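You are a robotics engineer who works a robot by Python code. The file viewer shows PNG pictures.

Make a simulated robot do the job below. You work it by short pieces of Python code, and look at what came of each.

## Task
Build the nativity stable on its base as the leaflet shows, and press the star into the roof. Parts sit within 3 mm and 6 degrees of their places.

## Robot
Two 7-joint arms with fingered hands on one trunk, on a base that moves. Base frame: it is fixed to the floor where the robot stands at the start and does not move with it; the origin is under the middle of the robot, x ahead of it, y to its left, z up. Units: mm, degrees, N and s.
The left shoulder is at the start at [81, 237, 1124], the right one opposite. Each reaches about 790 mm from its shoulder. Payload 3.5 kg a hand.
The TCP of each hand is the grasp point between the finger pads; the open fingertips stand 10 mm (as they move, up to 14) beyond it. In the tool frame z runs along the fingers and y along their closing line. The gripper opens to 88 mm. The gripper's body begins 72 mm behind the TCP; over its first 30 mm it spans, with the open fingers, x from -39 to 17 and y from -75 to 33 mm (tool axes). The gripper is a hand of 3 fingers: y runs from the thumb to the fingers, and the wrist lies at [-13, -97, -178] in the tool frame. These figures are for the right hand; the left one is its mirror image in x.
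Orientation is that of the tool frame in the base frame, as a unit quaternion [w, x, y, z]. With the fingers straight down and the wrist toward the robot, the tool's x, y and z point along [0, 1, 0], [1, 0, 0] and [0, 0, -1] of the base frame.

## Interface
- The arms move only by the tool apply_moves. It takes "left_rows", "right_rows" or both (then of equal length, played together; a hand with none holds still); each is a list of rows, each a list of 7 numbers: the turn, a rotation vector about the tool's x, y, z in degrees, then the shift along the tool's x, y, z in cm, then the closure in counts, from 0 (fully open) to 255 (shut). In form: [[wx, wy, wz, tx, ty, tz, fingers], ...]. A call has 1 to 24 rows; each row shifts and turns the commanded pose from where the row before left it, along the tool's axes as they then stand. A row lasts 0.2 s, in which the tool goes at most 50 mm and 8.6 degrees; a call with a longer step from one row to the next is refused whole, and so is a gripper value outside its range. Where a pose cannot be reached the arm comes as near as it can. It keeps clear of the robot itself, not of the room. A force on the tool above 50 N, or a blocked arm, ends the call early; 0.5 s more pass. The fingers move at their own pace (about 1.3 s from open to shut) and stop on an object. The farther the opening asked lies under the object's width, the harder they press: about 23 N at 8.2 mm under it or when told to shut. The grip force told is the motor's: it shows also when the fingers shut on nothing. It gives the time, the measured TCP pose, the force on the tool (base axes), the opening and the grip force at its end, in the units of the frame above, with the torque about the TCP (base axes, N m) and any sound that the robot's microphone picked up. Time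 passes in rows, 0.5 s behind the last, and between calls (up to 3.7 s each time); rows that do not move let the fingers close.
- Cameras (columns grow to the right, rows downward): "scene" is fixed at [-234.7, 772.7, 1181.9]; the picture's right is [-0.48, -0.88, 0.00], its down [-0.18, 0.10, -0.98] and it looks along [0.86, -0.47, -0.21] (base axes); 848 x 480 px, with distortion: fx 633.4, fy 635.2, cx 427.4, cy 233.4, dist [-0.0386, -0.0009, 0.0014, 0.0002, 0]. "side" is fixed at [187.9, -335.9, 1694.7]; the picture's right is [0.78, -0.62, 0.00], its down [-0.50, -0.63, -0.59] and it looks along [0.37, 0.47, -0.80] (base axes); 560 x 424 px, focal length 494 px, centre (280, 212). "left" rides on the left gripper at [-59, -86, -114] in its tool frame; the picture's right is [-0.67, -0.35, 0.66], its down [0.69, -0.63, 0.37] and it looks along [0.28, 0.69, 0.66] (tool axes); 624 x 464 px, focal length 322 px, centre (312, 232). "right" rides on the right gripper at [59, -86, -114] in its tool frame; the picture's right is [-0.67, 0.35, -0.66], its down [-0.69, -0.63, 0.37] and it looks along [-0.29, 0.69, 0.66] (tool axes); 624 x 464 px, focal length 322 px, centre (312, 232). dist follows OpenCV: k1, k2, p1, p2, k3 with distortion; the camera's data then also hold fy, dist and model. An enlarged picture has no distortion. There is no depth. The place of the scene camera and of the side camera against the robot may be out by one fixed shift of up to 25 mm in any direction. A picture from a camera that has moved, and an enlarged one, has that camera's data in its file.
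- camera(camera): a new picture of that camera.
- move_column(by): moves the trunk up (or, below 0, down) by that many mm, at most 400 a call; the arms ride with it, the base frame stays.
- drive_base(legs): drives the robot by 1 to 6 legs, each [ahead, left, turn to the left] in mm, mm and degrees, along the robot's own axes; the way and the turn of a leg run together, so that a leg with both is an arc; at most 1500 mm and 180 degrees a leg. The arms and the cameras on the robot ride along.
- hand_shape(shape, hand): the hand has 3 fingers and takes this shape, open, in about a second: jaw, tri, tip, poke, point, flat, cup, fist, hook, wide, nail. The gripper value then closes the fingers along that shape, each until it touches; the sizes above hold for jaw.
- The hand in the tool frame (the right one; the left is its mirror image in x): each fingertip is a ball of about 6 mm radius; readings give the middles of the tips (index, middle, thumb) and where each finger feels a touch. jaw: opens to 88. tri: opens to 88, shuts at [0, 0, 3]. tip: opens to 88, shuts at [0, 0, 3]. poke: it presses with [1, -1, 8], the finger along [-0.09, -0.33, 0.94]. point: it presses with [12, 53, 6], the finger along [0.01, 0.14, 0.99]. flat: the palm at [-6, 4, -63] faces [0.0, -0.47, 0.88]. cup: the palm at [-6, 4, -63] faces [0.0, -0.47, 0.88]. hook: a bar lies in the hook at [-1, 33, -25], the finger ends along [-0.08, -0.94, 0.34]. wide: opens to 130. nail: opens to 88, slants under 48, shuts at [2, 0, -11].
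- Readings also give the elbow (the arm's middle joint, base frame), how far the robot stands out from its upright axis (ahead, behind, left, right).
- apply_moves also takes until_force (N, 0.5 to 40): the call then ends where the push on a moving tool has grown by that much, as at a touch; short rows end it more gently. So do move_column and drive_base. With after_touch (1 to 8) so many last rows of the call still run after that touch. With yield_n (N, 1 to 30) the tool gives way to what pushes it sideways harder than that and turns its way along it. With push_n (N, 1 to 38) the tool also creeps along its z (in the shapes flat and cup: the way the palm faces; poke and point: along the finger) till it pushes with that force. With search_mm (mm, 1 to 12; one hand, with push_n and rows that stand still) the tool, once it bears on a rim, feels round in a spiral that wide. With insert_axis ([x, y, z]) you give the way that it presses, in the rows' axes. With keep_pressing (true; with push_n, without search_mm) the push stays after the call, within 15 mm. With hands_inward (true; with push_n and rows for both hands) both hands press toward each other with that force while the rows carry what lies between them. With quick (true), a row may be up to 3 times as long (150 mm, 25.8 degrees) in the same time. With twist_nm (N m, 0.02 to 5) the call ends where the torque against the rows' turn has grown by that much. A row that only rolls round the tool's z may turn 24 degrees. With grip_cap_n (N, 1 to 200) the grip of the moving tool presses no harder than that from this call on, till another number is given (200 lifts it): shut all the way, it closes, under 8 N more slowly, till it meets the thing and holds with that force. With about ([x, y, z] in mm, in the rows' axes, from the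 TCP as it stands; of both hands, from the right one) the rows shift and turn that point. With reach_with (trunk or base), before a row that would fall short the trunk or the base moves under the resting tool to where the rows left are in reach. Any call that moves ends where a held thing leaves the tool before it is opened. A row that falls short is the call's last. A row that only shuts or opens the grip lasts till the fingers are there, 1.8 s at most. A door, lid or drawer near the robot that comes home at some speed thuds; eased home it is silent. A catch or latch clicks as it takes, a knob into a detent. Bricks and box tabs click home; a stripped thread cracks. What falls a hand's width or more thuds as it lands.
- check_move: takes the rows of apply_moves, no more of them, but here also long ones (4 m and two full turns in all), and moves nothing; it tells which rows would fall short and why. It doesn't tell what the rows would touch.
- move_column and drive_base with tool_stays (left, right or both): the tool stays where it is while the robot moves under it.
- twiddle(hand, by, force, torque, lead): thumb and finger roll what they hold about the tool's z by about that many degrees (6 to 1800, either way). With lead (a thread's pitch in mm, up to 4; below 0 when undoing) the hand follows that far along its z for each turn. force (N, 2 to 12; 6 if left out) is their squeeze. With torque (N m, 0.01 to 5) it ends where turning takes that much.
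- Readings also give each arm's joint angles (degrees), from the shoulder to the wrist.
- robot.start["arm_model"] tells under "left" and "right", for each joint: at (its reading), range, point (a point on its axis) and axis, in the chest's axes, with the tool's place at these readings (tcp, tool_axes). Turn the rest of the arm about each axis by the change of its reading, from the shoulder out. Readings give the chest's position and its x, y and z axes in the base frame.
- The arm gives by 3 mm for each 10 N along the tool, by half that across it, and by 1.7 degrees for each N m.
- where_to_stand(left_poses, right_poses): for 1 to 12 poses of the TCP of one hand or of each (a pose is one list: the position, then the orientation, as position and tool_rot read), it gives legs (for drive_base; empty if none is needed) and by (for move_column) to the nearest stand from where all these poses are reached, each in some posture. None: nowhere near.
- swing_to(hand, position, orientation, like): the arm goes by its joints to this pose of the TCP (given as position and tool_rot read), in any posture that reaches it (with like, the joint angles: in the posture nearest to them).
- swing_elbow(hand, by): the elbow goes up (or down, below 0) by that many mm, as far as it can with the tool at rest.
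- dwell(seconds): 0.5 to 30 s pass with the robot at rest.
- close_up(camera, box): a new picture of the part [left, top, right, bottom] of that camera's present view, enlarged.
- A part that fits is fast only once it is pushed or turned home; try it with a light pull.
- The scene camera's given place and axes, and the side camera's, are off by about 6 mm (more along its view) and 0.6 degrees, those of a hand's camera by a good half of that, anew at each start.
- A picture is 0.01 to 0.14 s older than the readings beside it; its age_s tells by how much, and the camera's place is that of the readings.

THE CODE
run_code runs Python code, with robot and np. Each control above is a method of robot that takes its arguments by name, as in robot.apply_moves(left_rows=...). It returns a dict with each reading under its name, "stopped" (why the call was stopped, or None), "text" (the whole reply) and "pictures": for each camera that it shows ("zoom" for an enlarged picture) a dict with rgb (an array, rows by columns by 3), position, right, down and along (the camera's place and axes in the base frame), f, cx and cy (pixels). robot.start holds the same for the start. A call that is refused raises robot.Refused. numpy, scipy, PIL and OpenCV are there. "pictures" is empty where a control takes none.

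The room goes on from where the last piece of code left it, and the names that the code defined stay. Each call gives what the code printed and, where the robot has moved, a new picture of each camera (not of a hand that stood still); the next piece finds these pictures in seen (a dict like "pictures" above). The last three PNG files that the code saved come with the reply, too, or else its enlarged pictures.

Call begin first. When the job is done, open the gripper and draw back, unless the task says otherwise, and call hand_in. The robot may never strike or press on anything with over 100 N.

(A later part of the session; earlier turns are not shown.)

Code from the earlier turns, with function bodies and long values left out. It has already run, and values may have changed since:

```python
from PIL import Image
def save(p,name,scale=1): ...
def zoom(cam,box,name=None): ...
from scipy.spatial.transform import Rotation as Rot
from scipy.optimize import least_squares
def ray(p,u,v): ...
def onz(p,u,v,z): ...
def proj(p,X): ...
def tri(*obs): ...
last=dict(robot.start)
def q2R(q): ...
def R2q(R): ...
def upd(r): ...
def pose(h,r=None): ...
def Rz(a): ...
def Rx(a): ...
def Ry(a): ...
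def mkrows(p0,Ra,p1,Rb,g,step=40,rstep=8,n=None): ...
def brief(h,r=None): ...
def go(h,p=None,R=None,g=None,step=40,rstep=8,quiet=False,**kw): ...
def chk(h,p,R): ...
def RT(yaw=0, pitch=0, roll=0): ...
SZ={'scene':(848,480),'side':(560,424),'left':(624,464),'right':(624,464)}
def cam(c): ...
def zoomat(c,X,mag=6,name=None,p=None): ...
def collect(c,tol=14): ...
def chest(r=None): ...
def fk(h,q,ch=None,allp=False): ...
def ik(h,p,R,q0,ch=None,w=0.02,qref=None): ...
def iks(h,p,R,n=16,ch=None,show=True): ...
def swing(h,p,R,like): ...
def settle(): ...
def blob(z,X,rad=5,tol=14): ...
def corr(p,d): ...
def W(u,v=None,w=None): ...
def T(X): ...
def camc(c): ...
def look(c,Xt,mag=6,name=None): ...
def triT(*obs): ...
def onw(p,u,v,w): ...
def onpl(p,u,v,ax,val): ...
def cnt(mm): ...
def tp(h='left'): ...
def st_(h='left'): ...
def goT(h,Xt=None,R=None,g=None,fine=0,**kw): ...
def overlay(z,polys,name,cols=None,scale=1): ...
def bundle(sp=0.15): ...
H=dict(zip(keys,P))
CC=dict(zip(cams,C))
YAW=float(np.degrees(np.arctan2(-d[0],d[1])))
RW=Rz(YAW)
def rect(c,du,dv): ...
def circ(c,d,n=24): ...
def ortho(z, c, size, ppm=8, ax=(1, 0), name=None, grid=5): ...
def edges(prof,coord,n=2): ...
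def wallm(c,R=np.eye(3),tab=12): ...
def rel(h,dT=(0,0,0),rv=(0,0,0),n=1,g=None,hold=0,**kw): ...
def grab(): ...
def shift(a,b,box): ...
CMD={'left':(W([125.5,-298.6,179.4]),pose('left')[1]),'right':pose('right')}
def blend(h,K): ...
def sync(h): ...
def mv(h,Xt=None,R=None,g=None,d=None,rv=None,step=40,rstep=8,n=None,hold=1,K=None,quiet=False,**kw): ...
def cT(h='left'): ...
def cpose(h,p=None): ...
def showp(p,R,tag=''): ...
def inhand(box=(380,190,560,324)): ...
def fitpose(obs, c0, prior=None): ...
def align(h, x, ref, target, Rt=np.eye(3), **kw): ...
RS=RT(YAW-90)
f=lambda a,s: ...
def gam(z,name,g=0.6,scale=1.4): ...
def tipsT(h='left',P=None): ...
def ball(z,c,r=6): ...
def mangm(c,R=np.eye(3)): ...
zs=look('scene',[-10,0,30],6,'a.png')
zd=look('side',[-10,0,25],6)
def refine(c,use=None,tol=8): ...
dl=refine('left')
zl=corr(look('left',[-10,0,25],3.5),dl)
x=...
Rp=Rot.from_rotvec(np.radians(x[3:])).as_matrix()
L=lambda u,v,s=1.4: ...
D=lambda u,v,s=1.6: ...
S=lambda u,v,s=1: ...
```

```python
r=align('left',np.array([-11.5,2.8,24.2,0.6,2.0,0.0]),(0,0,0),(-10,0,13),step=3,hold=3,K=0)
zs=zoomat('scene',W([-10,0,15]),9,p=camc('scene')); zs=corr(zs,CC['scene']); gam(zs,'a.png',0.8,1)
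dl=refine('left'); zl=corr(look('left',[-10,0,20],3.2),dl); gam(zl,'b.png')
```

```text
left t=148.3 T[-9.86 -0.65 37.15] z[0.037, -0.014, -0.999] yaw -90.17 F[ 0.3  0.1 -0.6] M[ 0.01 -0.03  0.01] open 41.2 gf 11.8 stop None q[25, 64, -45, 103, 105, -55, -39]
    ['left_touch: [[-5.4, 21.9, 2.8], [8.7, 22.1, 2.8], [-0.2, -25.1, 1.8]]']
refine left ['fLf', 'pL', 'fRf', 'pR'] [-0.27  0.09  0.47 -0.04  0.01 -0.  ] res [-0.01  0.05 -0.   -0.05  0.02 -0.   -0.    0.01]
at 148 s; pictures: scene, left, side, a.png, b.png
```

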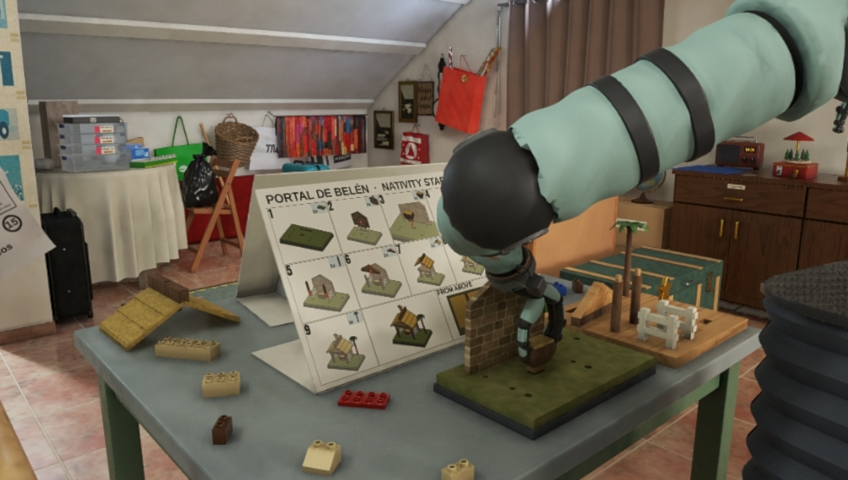

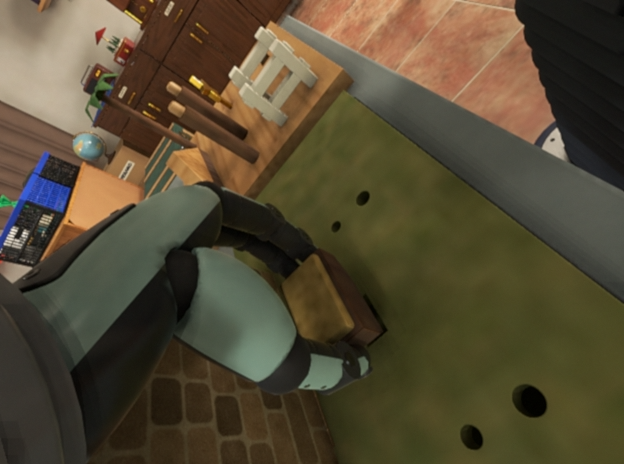

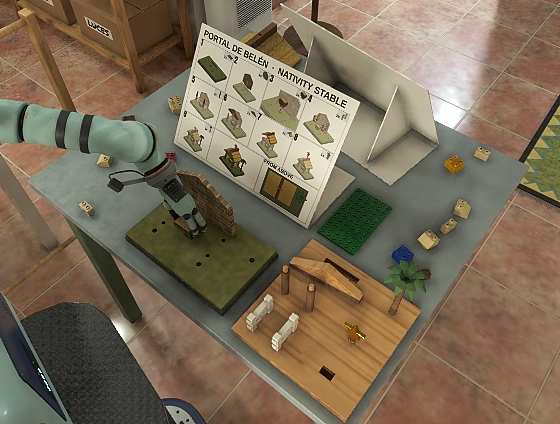

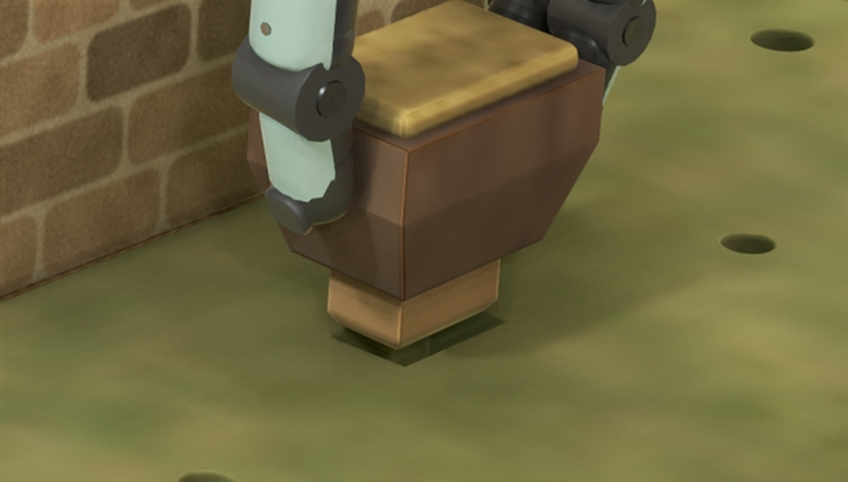

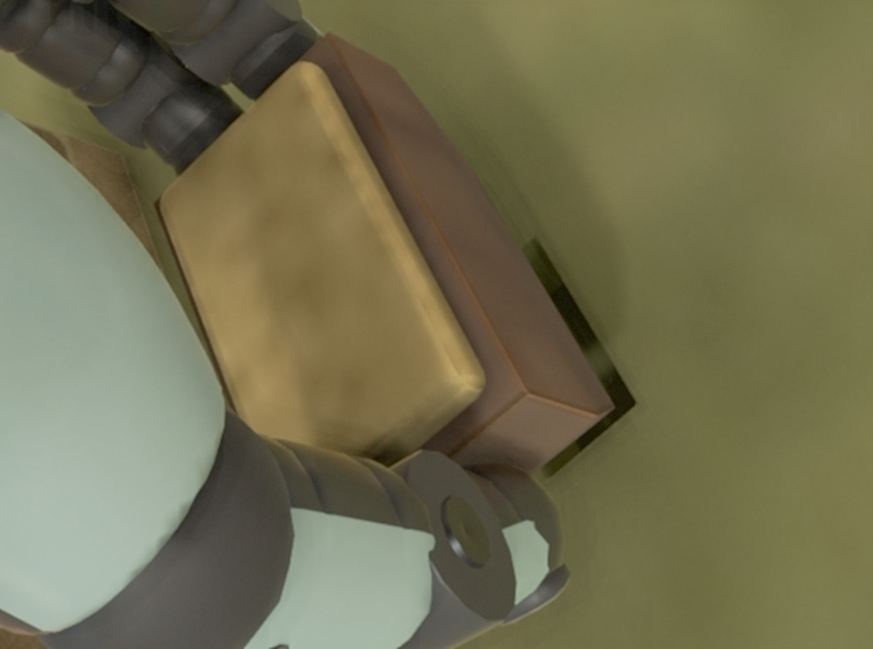

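```python
a=triT(S(408,151),L(528,392));b=triT(S(605,68),L(330,33));c=triT(S(403,301),L(614,407));e=triT(S(542,240),L(475,175))
print(a,b,c,e)
cen=(c[0]+e[0])/2+[10,0,0]; print(cen)
print('tenon',onw(*S(399,342),cen[2]-8.5),onw(*S(498,301),cen[2]-8.5),onw(*S(328,312),cen[2]-8.5))
d=np.array([-10,0])-cen[:2]
if np.abs(d).max()<1.5:
    r=mv('left',d=(d[0],d[1],0),hold=2,K=0); c0=cT()
    r=mv('left',d=(0,0,-16),step=1.2,hold=0,until_force=4); print(c0,cT())
    zs=look('scene',[-10,0,15],9); gam(zs,'a.png',0.8,1)
```

```text
(array([-25.77,  24.54,  40.82]), [0.0, 0.0]) (array([-25.95, -22.72,  41.59]), [0.2, 0.2]) (array([-20.26,  17.17,  13.07]), [0.0, 0.0]) (array([-20.32, -16.25,  13.44]), [0.3, 0.3])
[-10.29   0.46  13.25]
tenon [-17.7   14.39   4.75] [-18.2   -9.06   4.75] [-3.5  13.91  4.75]
left t=149.0 T[-10.86  -3.19  36.05] z[0.037, -0.012, -0.999] yaw -90.17 F[-0.8  0.1 -0.9] M[0.   0.   0.02] open 41.2 gf 11.6 stop None q[26, 63, -45, 103, 105, -55, -39]
    ['left_touch: [[-4.7, 21.3, 2.6], [8.9, 21.7, 3.7], [0.3, -26.6, 2.1]]']
left t=150.8 T[-8.79 -2.23 32.15] z[0.037, -0.014, -0.999] yaw -90.28 F[-1.2  1.2 -1.1] M[ 0.04  0.03 -0.03] open 41.3 gf 11.6 stop stopped in row 6 (left hand): the force on the tool changed by as much as was asked; the commanded pose now lies on the row's line, as far along as the tool got q[26, 63, -45, 102, 105, -55, -40]
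    ['left_touch: [[-5.3, 21.5, 2.9], [9.1, 21.4, 2.5], [0.2, -26.8, 2.2]]']
[-10.51  -1.89  36.64] [-8.79 -2.23 32.15]
at 151 s; pictures: scene, left, side, a.png
```

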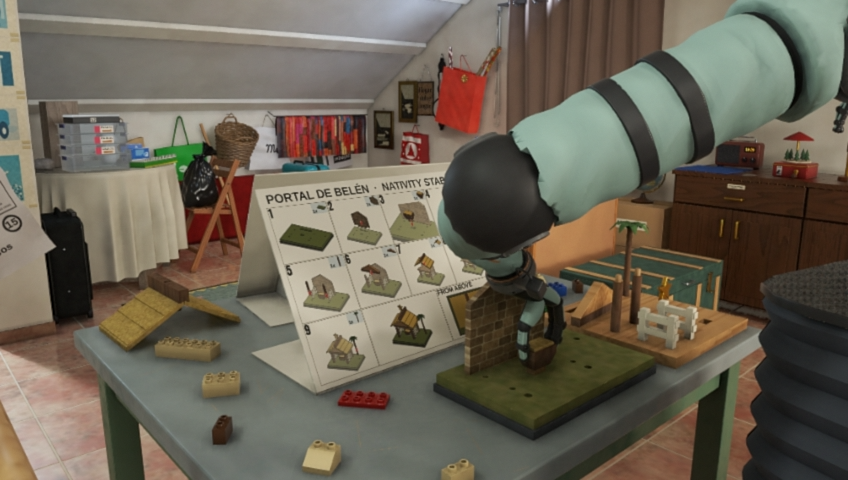

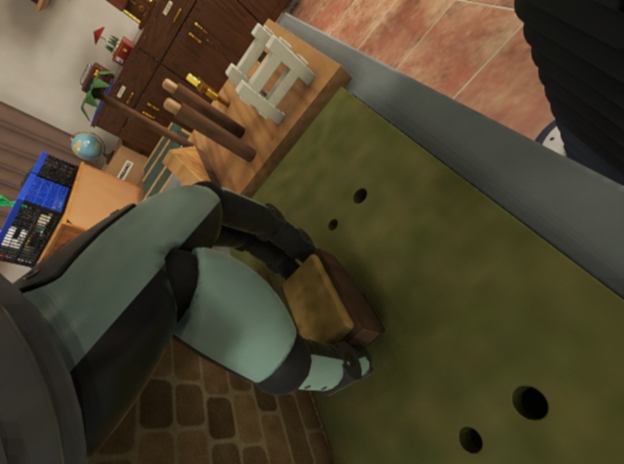

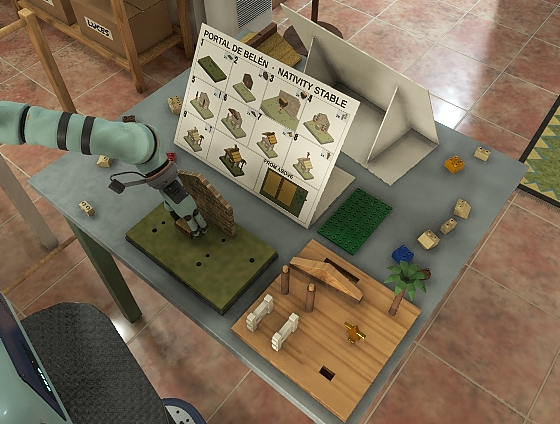

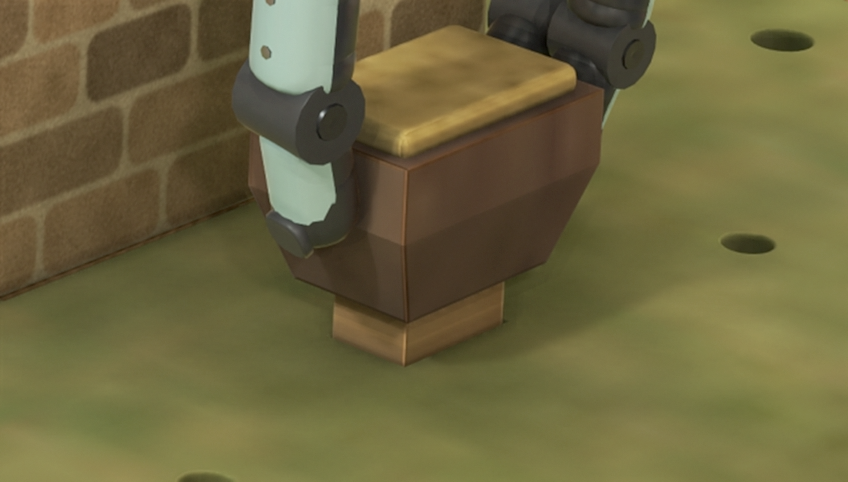

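```python
CMD['left']=(W([-10.5,-1.9,32.2]),CMD['left'][1])
r=mv('left',d=(-0.4,0.3,0),hold=3,K=0); print(np.array(last['left_mean force'])@RW)
r=mv('left',d=(0,0,-11),step=1.0,hold=0,until_force=6); print(cT())
zs=look('scene',[-10,0,15],9); gam(zs,'a.png',0.8,1)
```

```text
left t=151.6 T[-8.62 -1.96 32.35] z[0.036, -0.016, -0.999] yaw -90.17 F[-0.7 -0.4 -1.2] M[-0.01 -0.01  0.02] open 41.3 gf 11.9 stop None q[25, 63, -45, 102, 105, -55, -40]
    ['left_touch: [[-4.8, 21.7, 2.9], [8.0, 20.9, 3.1], [-0.1, -26.8, 1.8]]']
[-0.73  0.13 -0.52]
left t=154.2 T[-9.83 -3.63 23.05] z[0.036, -0.016, -0.999] yaw -90.17 F[-0.4  1.7  1.2] M[0.06 0.01 0.01] open 41.3 gf 12.1 stop None q[25, 62, -46, 101, 104, -55, -41]
    ['left_touch: [[-4.8, 20.8, 3.0], [9.0, 20.5, 2.7], [-0.2, -27.0, 1.6]]']
[-10.74  -1.9   21.48]
at 154 s; pictures: scene, left, side, a.png
```

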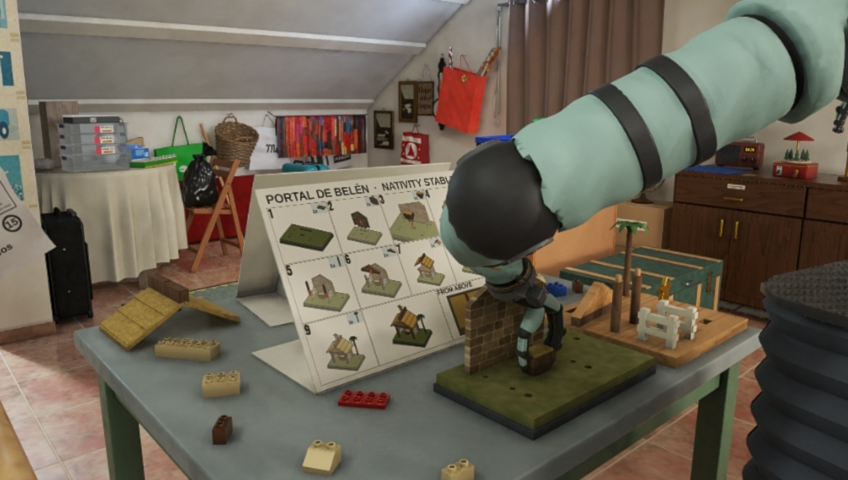

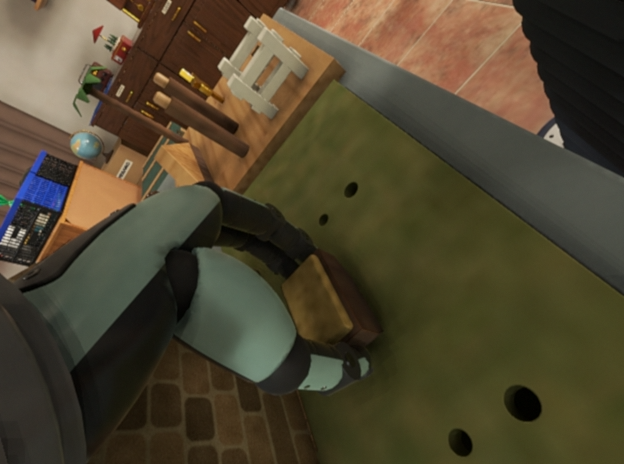

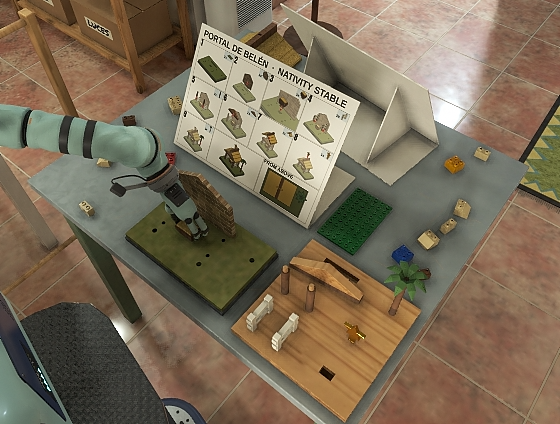

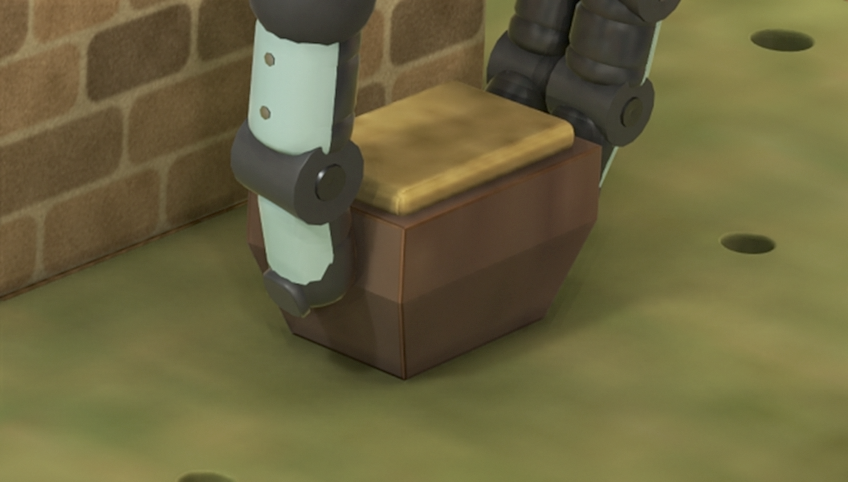

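```python
print(onw(*S(405,379),0),onw(*S(544,319),0),onw(*S(295,333),0))
r=mv('left',g=cnt(64),hold=2,K=0)
r=mv('left',d=(-3,0,30),step=10,hold=0)
r=mv('left',[-25,0,150],RS,step=25)
zs=look('scene',[-10,0,15],9); overlay(zs,[rect([-10,0,0],20,34),rect([-10,0,28],30,48)],'a.png')
r=mv('left',[-60,-240,150],RS,g=cnt(40))
r=mv('left',[-60,-240,85],RS,step=20,hold=2)
def fencem(c,R=np.eye(3),hh=52):
    o=[]
    for du in(-24,24): o+= [rect([du,0,hh],12,12)@R.T+c, rect([du,0,0],12,12)@R.T+c]
    return o
zl=look('left',[-60,-240,20],2.3); overlay(zl,fencem(np.array([-60,-240,-8])),'b.png',scale=1.4)
zs=look('scene',[-60,-260,30],7); overlay(zs,fencem(np.array([-60,-240,-8]))+fencem(np.array([-60,-300,-8])),'c.png',scale=1.2)
```

```text
[-20.19  15.76   0.  ] [-20.56 -17.81   0.  ] [ 1.63 15.35  0.  ]
left t=155.7 T[-11.3   -2.88  21.35] z[0.036, -0.016, -0.999] yaw -90.17 F[-0.4 -0.6  0.4] M[ 0.02 -0.02 -0.01] open 64.2 gf 0.0 stop None q[25, 62, -46, 101, 104, -55, -41]
left t=157.0 T[-13.6   -3.08  52.05] z[0.036, -0.016, -0.999] yaw -90.17 F[0.  0.5 0.1] M[ 0.03  0.02 -0.02] open 64.2 gf 0.1 stop None q[26, 65, -45, 106, 105, -56, -37]
left t=158.2 T[-24.89  -1.31 149.95] z[0.004, -0.0, -1.0] yaw -90.04 F[-0.3  0.3 -0.2] M[ 0.01 -0.    0.03] open 64.2 gf 0.0 stop None q[33, 77, -42, 117, 115, -62, -25]
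left t=160.3 T[ -58.75 -239.67  150.35] z[0.002, 0.002, -1.0] yaw -90.04 F[-0.6  0.  -0.1] M[-0.02  0.02 -0.01] open 40.3 gf 0.1 stop None q[57, 39, -60, 110, 86, -70, 18]
left t=161.5 T[ -59.36 -240.55   85.95] z[0.0, 0.002, -1.0] yaw -90.04 F[-0.4  0.1 -0.8] M[ 0.02 -0.   -0.01] open 40.3 gf 0.1 stop None q[50, 35, -61, 104, 79, -65, 10]
at 162 s; pictures: scene, left, side, a.png, b.png, c.png
```

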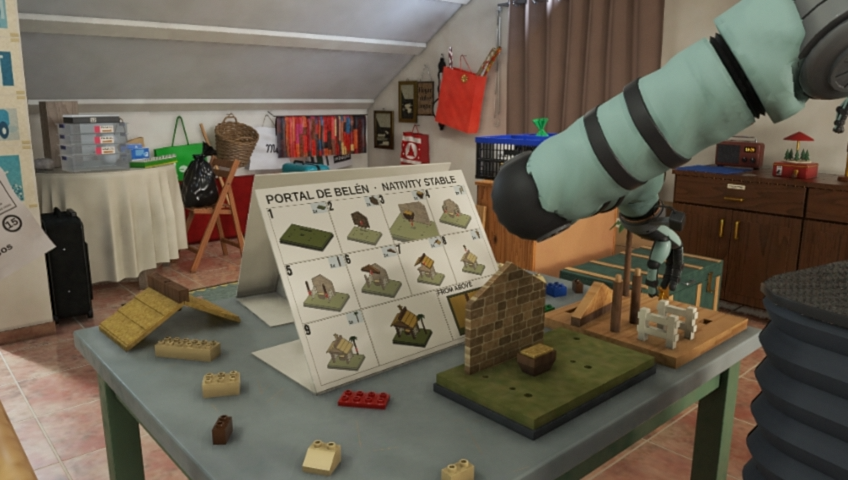

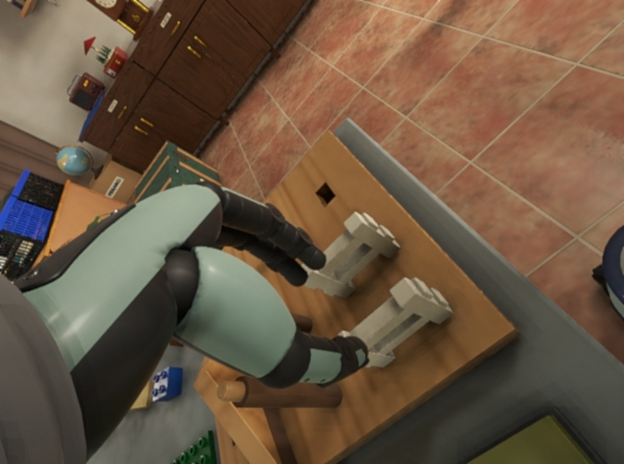

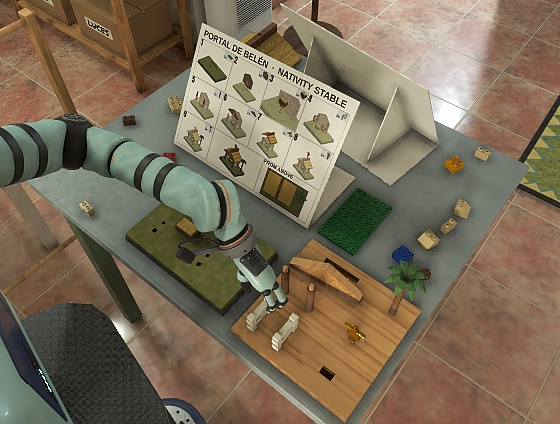

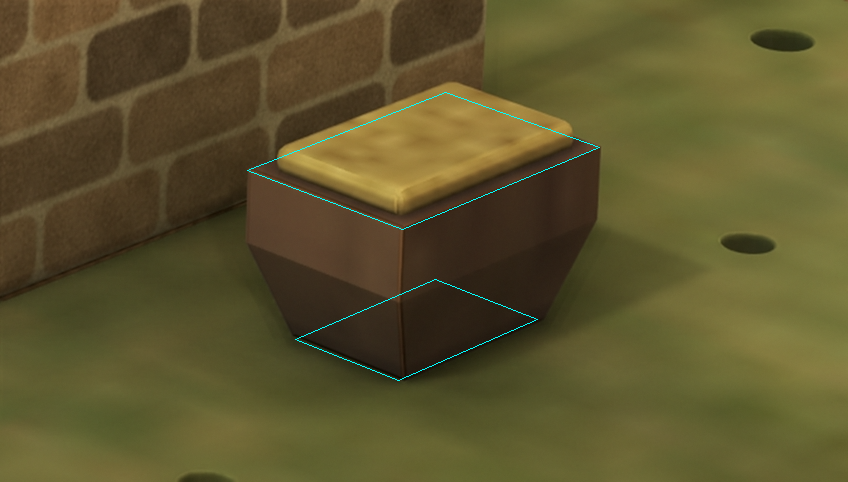

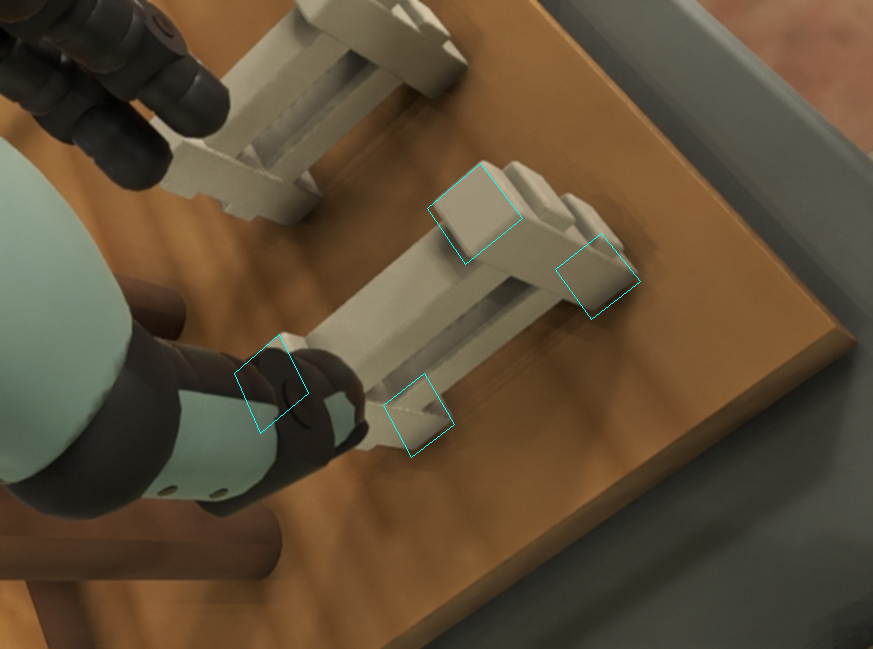

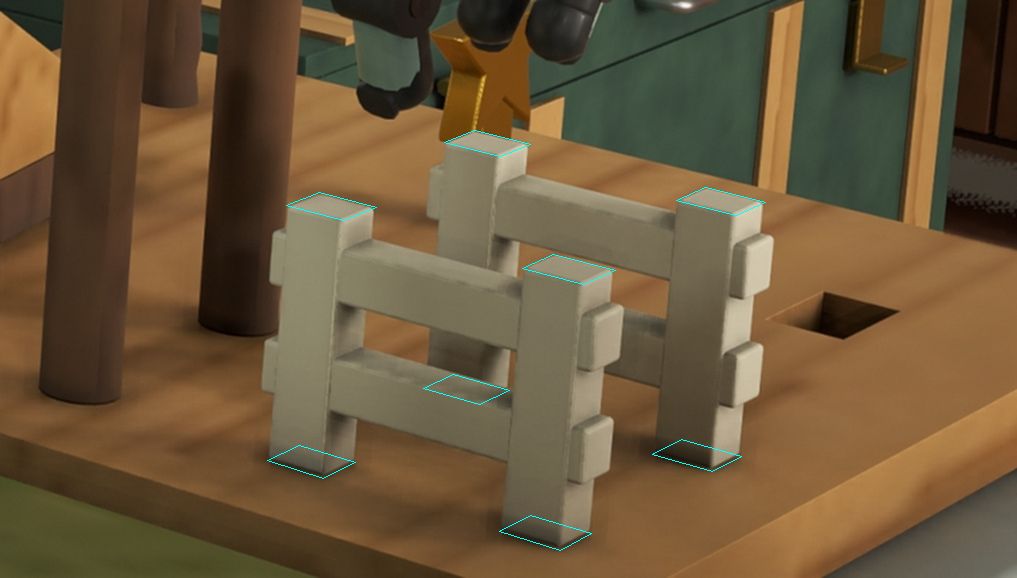

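```python
print(onpl(*S(340,255,1.2),1,-235),onpl(*S(338,302,1.2),1,-235),onpl(*S(520,300,1.2),1,-235),onpl(*S(517,349,1.2),1,-235))
def RTl(yaw,rv): return Rot.from_rotvec(np.radians(RW@np.array(rv,float))).as_matrix()@RT(YAW+yaw)
RF=RTl(-90,(0,-10,0)); print((RW.T@RF).round(2))
showp(*cpose('left'),'cam'); showp(*CMD['left'],'cmd')
r=mv('left',[-62.5,-240,65],RF,g=cnt(32),step=10,K=0)
r=mv('left',[-62.5,-240,36],RF,step=5,until_force=3,K=0)
zs=look('scene',[-60,-245,30],9); overlay(zs,[ball(zs,t) for t in tipsT()],'a.png')
zl=look('left',[-60,-240,25],2.5); overlay(zl,fencem(np.array([-60,-240,-8])),'b.png',scale=1.4)
showp(*cpose('left'),'cam'); print(tipsT())
```

```text
[ -41.16 -235.     36.72] [ -41.51 -235.     27.35] [ -77.57 -235.     37.42] [ -77.81 -235.     27.86]
[[ 0.98  0.    0.17]
 [ 0.   -1.    0.  ]
 [ 0.17  0.   -0.98]]
cam [ -60.16 -242.34   84.72] [0.0004, 0.0007, -1.0] yaw -89.97
cmd [ -59.9  -240.08   85.14] [0.0, 0.0003, -1.0] yaw -90.01
left t=162.7 T[ -62.38 -241.19   64.15] z[0.173, 0.005, -0.985] yaw -89.74 F[0.2 0.2 0. ] M[-0.01  0.   -0.01] open 32.6 gf 0.1 stop None q[45, 34, -63, 108, 62, -65, 14]
left t=164.3 T[ -62.5  -241.27   35.25] z[0.173, 0.005, -0.985] yaw -89.74 F[-0.6  0.2 -0.7] M[-0.04 -0.03  0.  ] open 32.5 gf 0.1 stop None q[43, 32, -64, 104, 59, -61, 10]
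cam [ -62.49 -242.92   36.26] [0.1697, 0.0052, -0.9855] yaw -89.79
[array([ -66.92, -262.6 ,   32.28]), array([ -51.96, -262.5 ,   33.8 ]), array([ -62.41, -218.2 ,   33.78])]
at 164 s; pictures: scene, left, side, a.png, b.png
```

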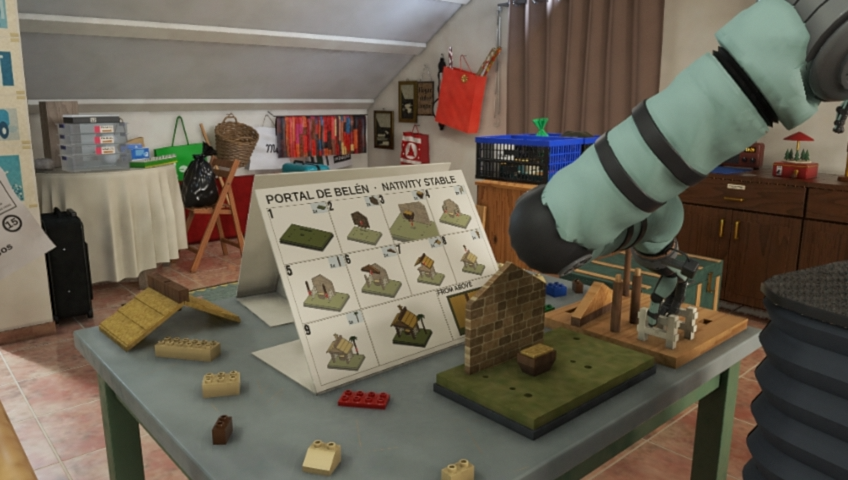

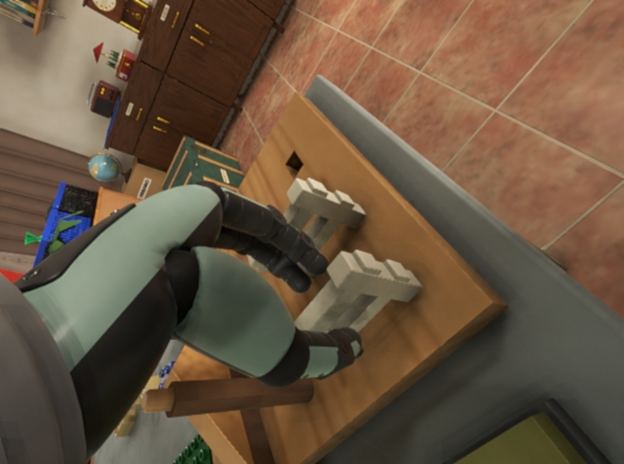

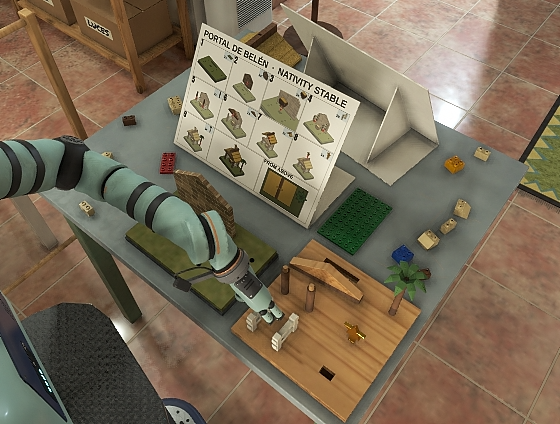

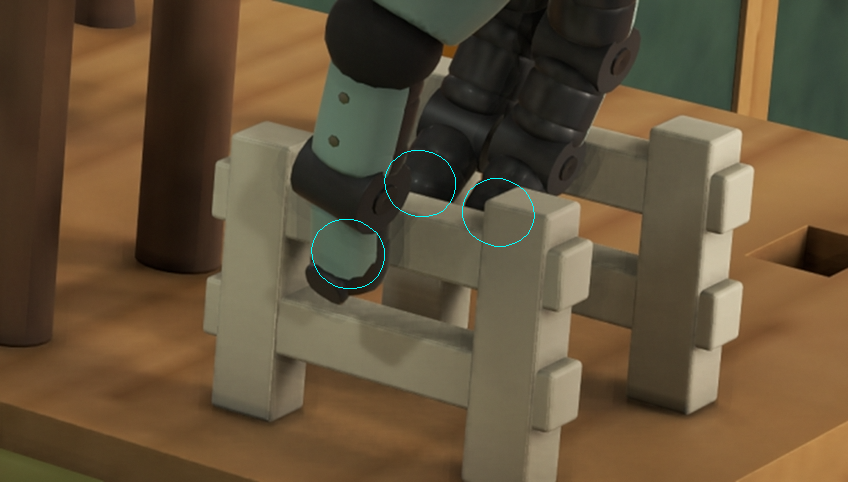

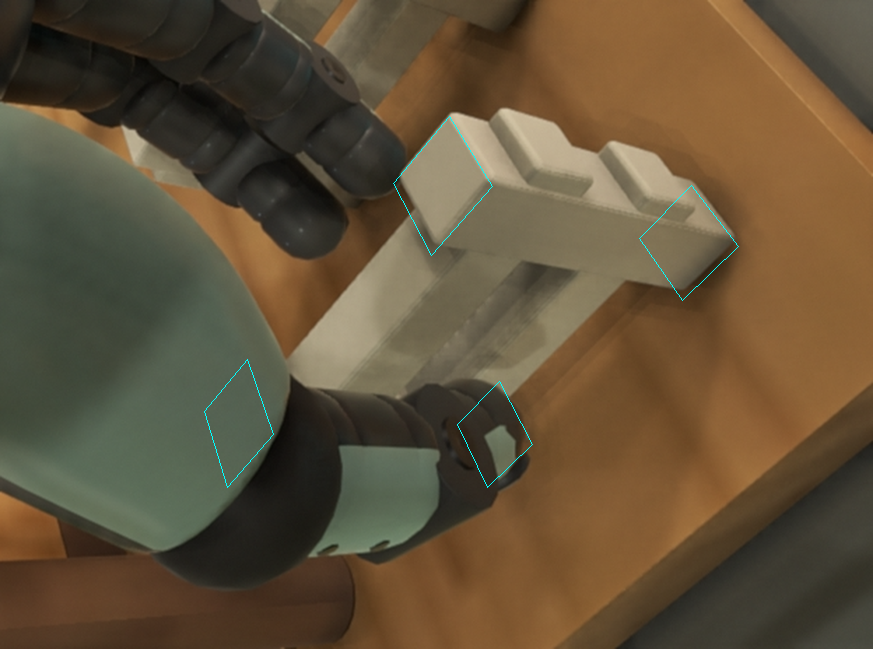

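```python
print('elbow',T(last['left_elbow']))
r=mv('left',d=(0,1.5,-0.3),K=0)
r=mv('left',g=cnt(16),hold=1,K=0,quiet=True)
r=mv('left',g=255,hold=6,K=0,grip_cap_n=12); print(last['left_fingertips'],np.array(last['left_mean force'])@RW)
box=[300,230,450,350]
i0=zoom('left',box)
r=mv('left',d=(0,0,5),step=1.5,hold=3,K=0); print(last['left_mean force']); i1=zoom('left',box)
r=mv('left',d=(0,0,25),step=4,hold=3,K=0); print(last['left_mean force']); i2=zoom('left',box)
Image.fromarray(np.hstack([i0['rgb'],i2['rgb']])).save('a.png')
zs=look('scene',[-60,-245,40],9,'b.png')
```

```text
elbow [-126.59  136.06  238.25]
left t=164.9 T[ -62.05 -239.73   33.55] z[0.173, 0.005, -0.985] yaw -89.74 F[-0.3  0.2 -0.3] M[-0.02 -0.01 -0.01] open 32.5 gf 0.1 stop None q[43, 32, -64, 104, 59, -60, 10]
left t=168.3 T[ -61.95 -239.75   33.55] z[0.173, 0.005, -0.985] yaw -89.74 F[ 0.6 -0.2 -0.6] M[-0.01  0.   -0.03] open 7.9 gf 12.0 stop None q[43, 32, -64, 104, 59, -60, 10]
    ['left_touch: [[-4.8, 5.7, 3.3], [9.7, 4.7, 3.0], [0.0, -5.0, 1.4]]']
[[-5.8, 9.6, 3.3], [9.5, 8.4, 3.3], [0.0, -8.9, 1.8]] [ 0.03 -0.03  0.02]
left t=169.8 T[ -63.5  -241.14   40.35] z[0.173, 0.005, -0.985] yaw -89.74 F[0.5 0.1 0. ] M[ 0.    0.01 -0.04] open 7.9 gf 12.2 stop None q[43, 33, -64, 104, 60, -61, 11]
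    ['left_touch: [[-5.3, 6.5, 2.3], [10.1, 4.3, 3.5], [0.7, -5.2, 1.4]]']
[-0.35, 0.18, -0.48]
left t=171.9 T[ -61.87 -238.95   64.15] z[0.173, 0.005, -0.985] yaw -89.74 F[-0.1 -0.7 -0.5] M[-0.04 -0.02  0.  ] open 8.0 gf 11.8 stop None q[46, 34, -63, 108, 62, -65, 14]
    ['left_touch: [[-4.7, 5.2, 1.9], [10.3, 6.3, 3.0], [0.7, -5.5, 1.5]]']
[-0.19, 0.08, -0.31]
at 172 s; pictures: scene, left, side, a.png, b.png
```

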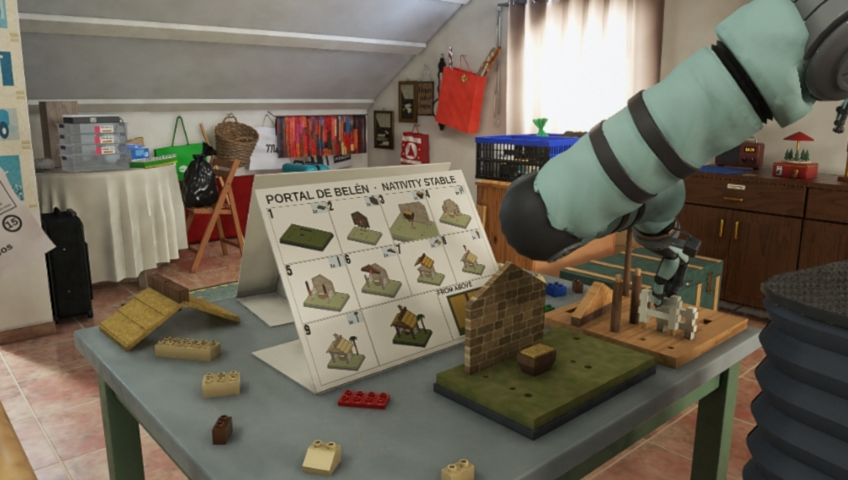

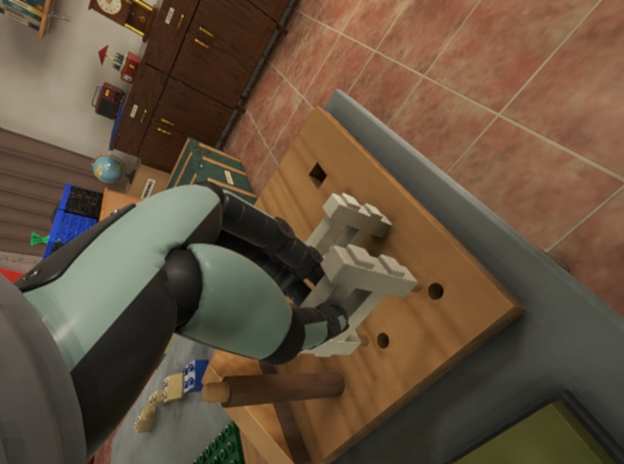

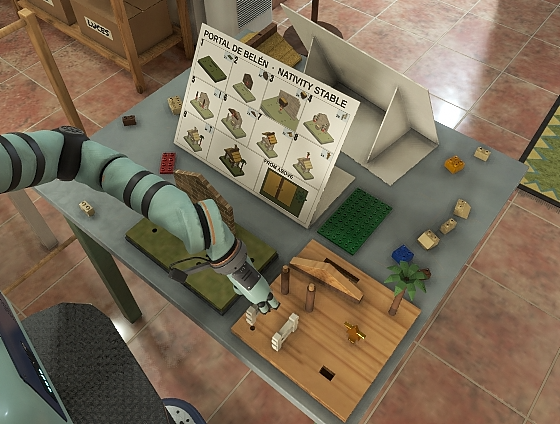

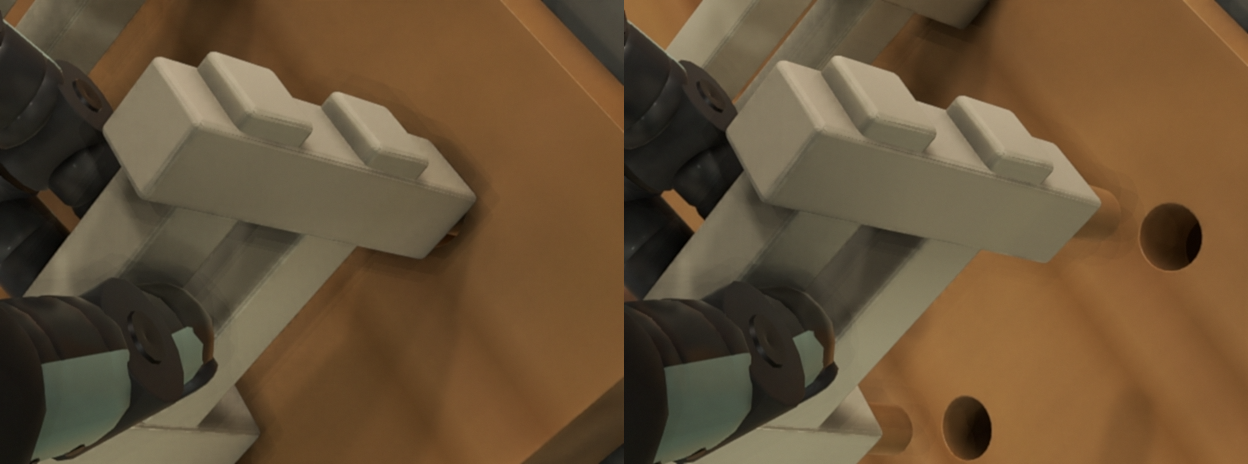

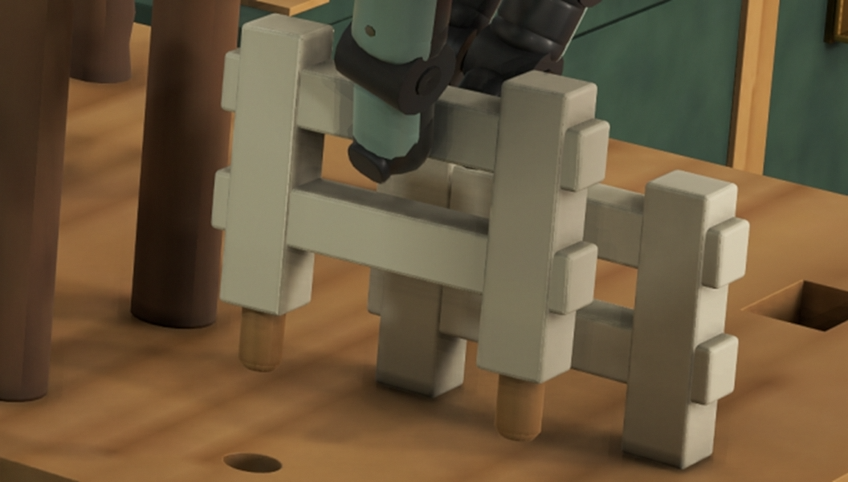

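```python
r=mv('left',[-62,-238,140],step=25,hold=0,quiet=True)
r=mv('left',[-40,-66,140],step=30,hold=0,quiet=True)
r=mv('left',[-20,-65,100],RF,step=15,hold=1)
r=mv('left',[-2.5,-64.5,80],RF,step=5,hold=0,until_force=3)
r=mv('left',[-2.5,-64.5,64],RF,step=5,hold=2,until_force=3)
zs=look('scene',[0,-66,35],8,'a.png'); zd=look('side',[0,-66,30],6); save(zd,'b.png',1.6)
dl=refine('left'); zl=corr(look('left',[-5,-66,25],2.5),dl); gam(zl,'c.png',0.8)
```

```text
['left_touch: [[-4.6, 5.8, 3.6], [9.6, 5.9, 2.1], [0.4, -4.9, 2.1]]']
    ['left_touch: [[-5.0, 6.0, 3.0], [9.5, 6.5, 2.9], [0.1, -5.6, 1.9]]']
left t=175.5 T[-20.04 -65.72  99.65] z[0.171, 0.001, -0.985] yaw -89.87 F[-0.5 -1.1  1. ] M[0.01 0.03 0.01] open 7.5 gf 12.0 stop None q[36, 65, -52, 118, 85, -53, -13]
    ['left_touch: [[-4.4, 5.0, 3.4], [8.6, 4.8, 3.2], [1.4, -6.1, 2.1]]']
left t=177.1 T[ -3.2  -64.75  79.55] z[0.171, 0.001, -0.985] yaw -89.87 F[-0.1  0.   0.4] M[ 0.02 -0.03  0.01] open 7.5 gf 12.1 stop None q[36, 63, -53, 113, 86, -51, -18]
    ['left_touch: [[-4.0, 5.3, 2.9], [8.3, 5.0, 2.2], [0.5, -6.6, 2.0]]']
left t=178.4 T[ -2.97 -65.52  63.75] z[0.172, 0.001, -0.985] yaw -89.87 F[ 0.9 -0.  -0.2] M[-0.02 -0.03 -0.01] open 7.5 gf 11.8 stop None q[35, 61, -54, 111, 85, -50, -20]
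    ['left_touch: [[-4.0, 5.1, 3.2], [8.9, 4.6, 2.6], [1.4, -6.1, 2.8]]']
refine left ['fRf', 'pR'] [ 0.73  0.19 -0.67  0.05  0.02  0.09] res [-0.1  -0.09  0.1   0.08]
at 178 s; pictures: scene, left, side, a.png, b.png, c.png
```

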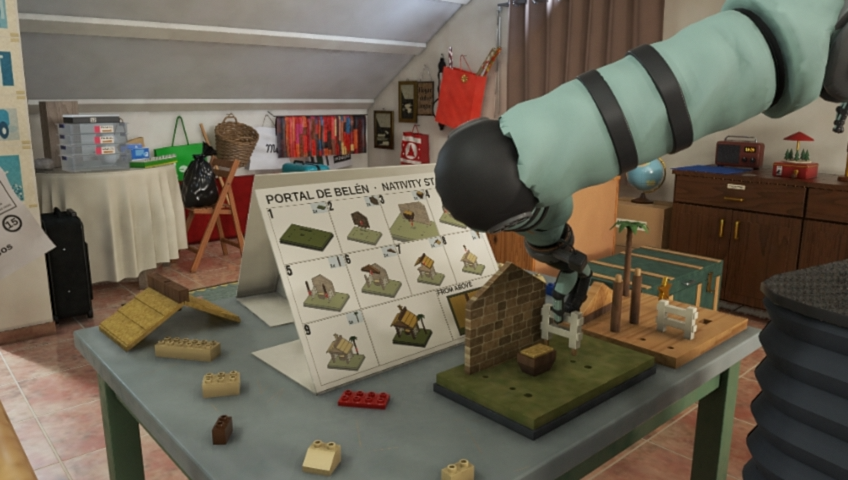

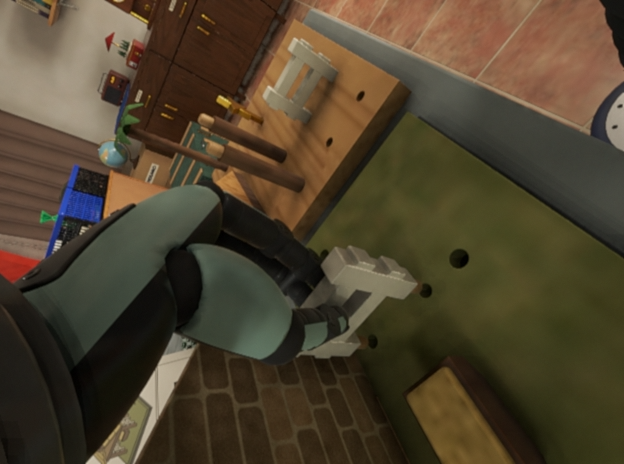

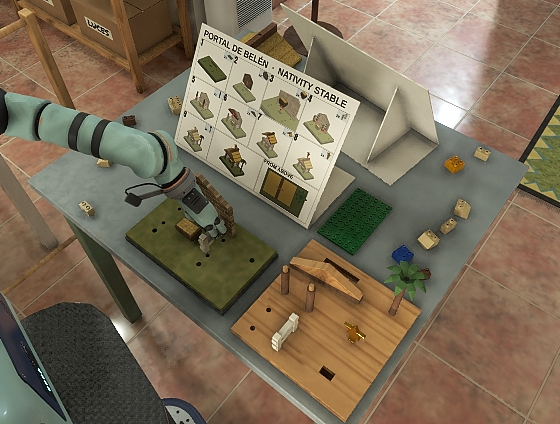

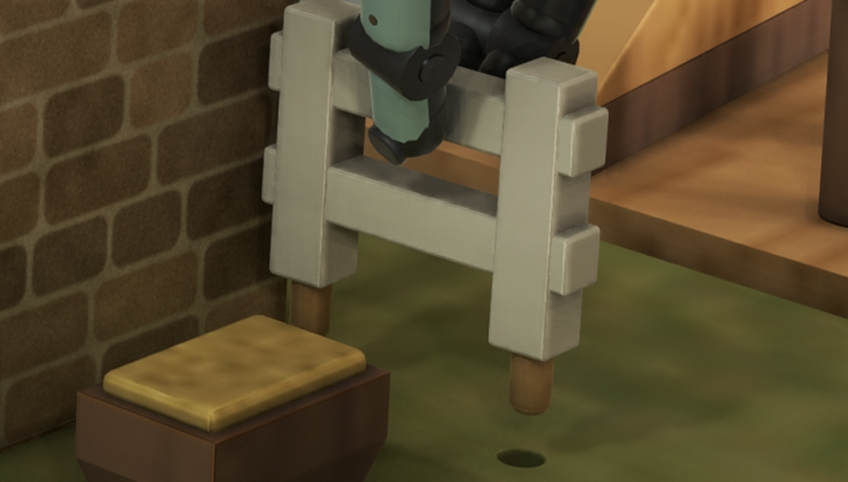

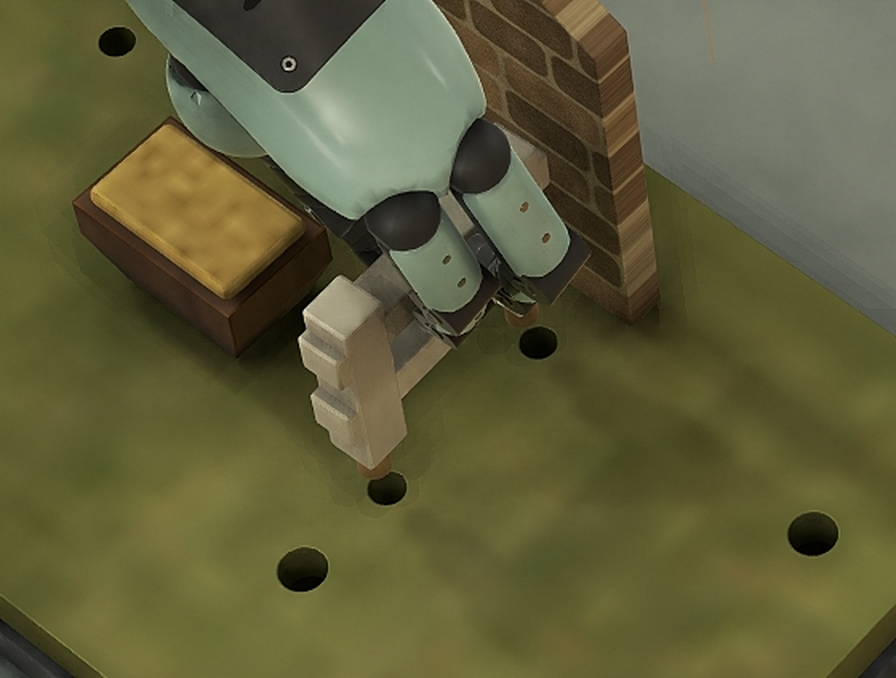

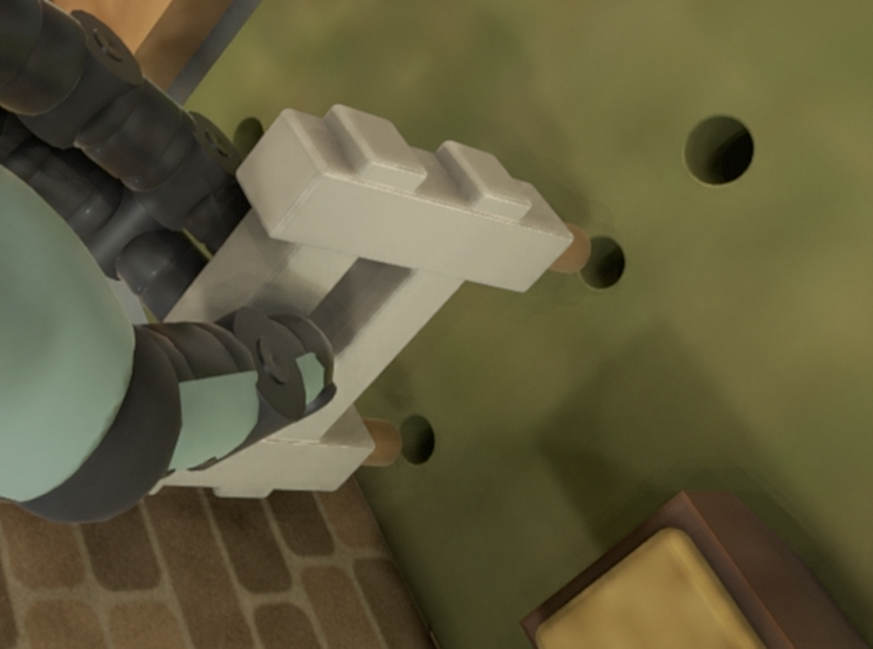

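```python
def fp(u,v,w):
    c=24*np.sign(u); return (c+(u-c)*0.95,v*0.95,0.3 if w==0 else 51.7)
def fobs(z,sc,lst): return [(z,fp(*m),uv,sc) for m,uv in lst]
x=fitpose(fobs(zs,1,[((-30,6,0),(546,361)),((-30,6,1),(555,84)),((-18,6,0),(489,343)),((-18,6,1),(506,70)),((-30,-6,0),(579,346)),((-30,-6,1),(597,70)),((18,6,0),(321,288)),((30,6,0),(270,272)),((18,-6,0),(357,272))])
 +fobs(zd,1.6,[((-30,6,1),(303,310)),((-30,-6,1),(344,338)),((-18,-6,1),(381,303)),((-18,6,1),(340,275)),((-30,-6,0),(372,470)),((-18,-6,0),(406,436))])
 +fobs(zl,1.4,[((-30,6,1),(322,172)),((-30,-6,1),(287,108)),((-18,6,1),(272,238)),((-18,-6,1),(236,174)),((-30,6,0),(573,238)),((-18,6,0),(525,292)),((18,6,0),(374,447)),((30,6,0),(335,491))]),[0,-66,20])
def pegs(x):
    R=Rot.from_rotvec(np.radians(x[3:])).as_matrix(); return [circ([du,0,w],8)@R.T+x[:3] for du in(-24,24) for w in(0,-11)]
r=align('left',x,(0,0,-12),(0,-66,2.5),step=2,hold=3,K=0)
zs=look('scene',[0,-66,25],8); overlay(zs,pegs(np.array([0,-66,14.5,0,0,0])),'a.png'); zd=look('side',[0,-66,20],8); overlay(zd,pegs(np.array([0,-66,14.5,0,0,0])),'b.png',scale=1.6)
dl=refine('left'); zl=corr(look('left',[-5,-66,5],3.5),dl); overlay(zl,pegs(np.array([0,-66,14.5,0,0,0])),'c.png',scale=1.4)
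```

```text
pose [ -1.41 -65.4   22.05   0.83  -0.02   1.79] res [-0.6 -0.1  1.1  0.1 -0.1 -0.  -0.  -0.2 -0.  -0.2 -0.   0.2 -0.1 -0.1  0.  -0.2  0.   0.2 -0.2  0.   0.   0.2  0.2 -0.3  0.  -0.4 -0.   0.1  0.5 -0.5  0.4
 -0.  -0.2  0.2 -0.1  0.1 -0.   0.1  0.3  0.  -0.1 -0.1  0.6 -0.3  0.2 -0.4]
left t=179.9 T[ -2.41 -65.76  55.85] z[0.173, -0.017, -0.985] yaw -91.33 F[-0.1 -0.8  0.9] M[-0.02 -0.03 -0.01] open 7.2 gf 12.3 stop None q[34, 60, -54, 109, 87, -49, -25]
    ['left_touch: [[-4.0, 4.8, 2.6], [8.3, 5.2, 2.7], [0.2, -5.7, 1.6]]']
refine left ['pR'] [ 0.68  1.03 -0.37 -0.03  0.02  0.01] res [0.   0.01]
at 180 s; pictures: scene, left, side, a.png, b.png, c.png
```

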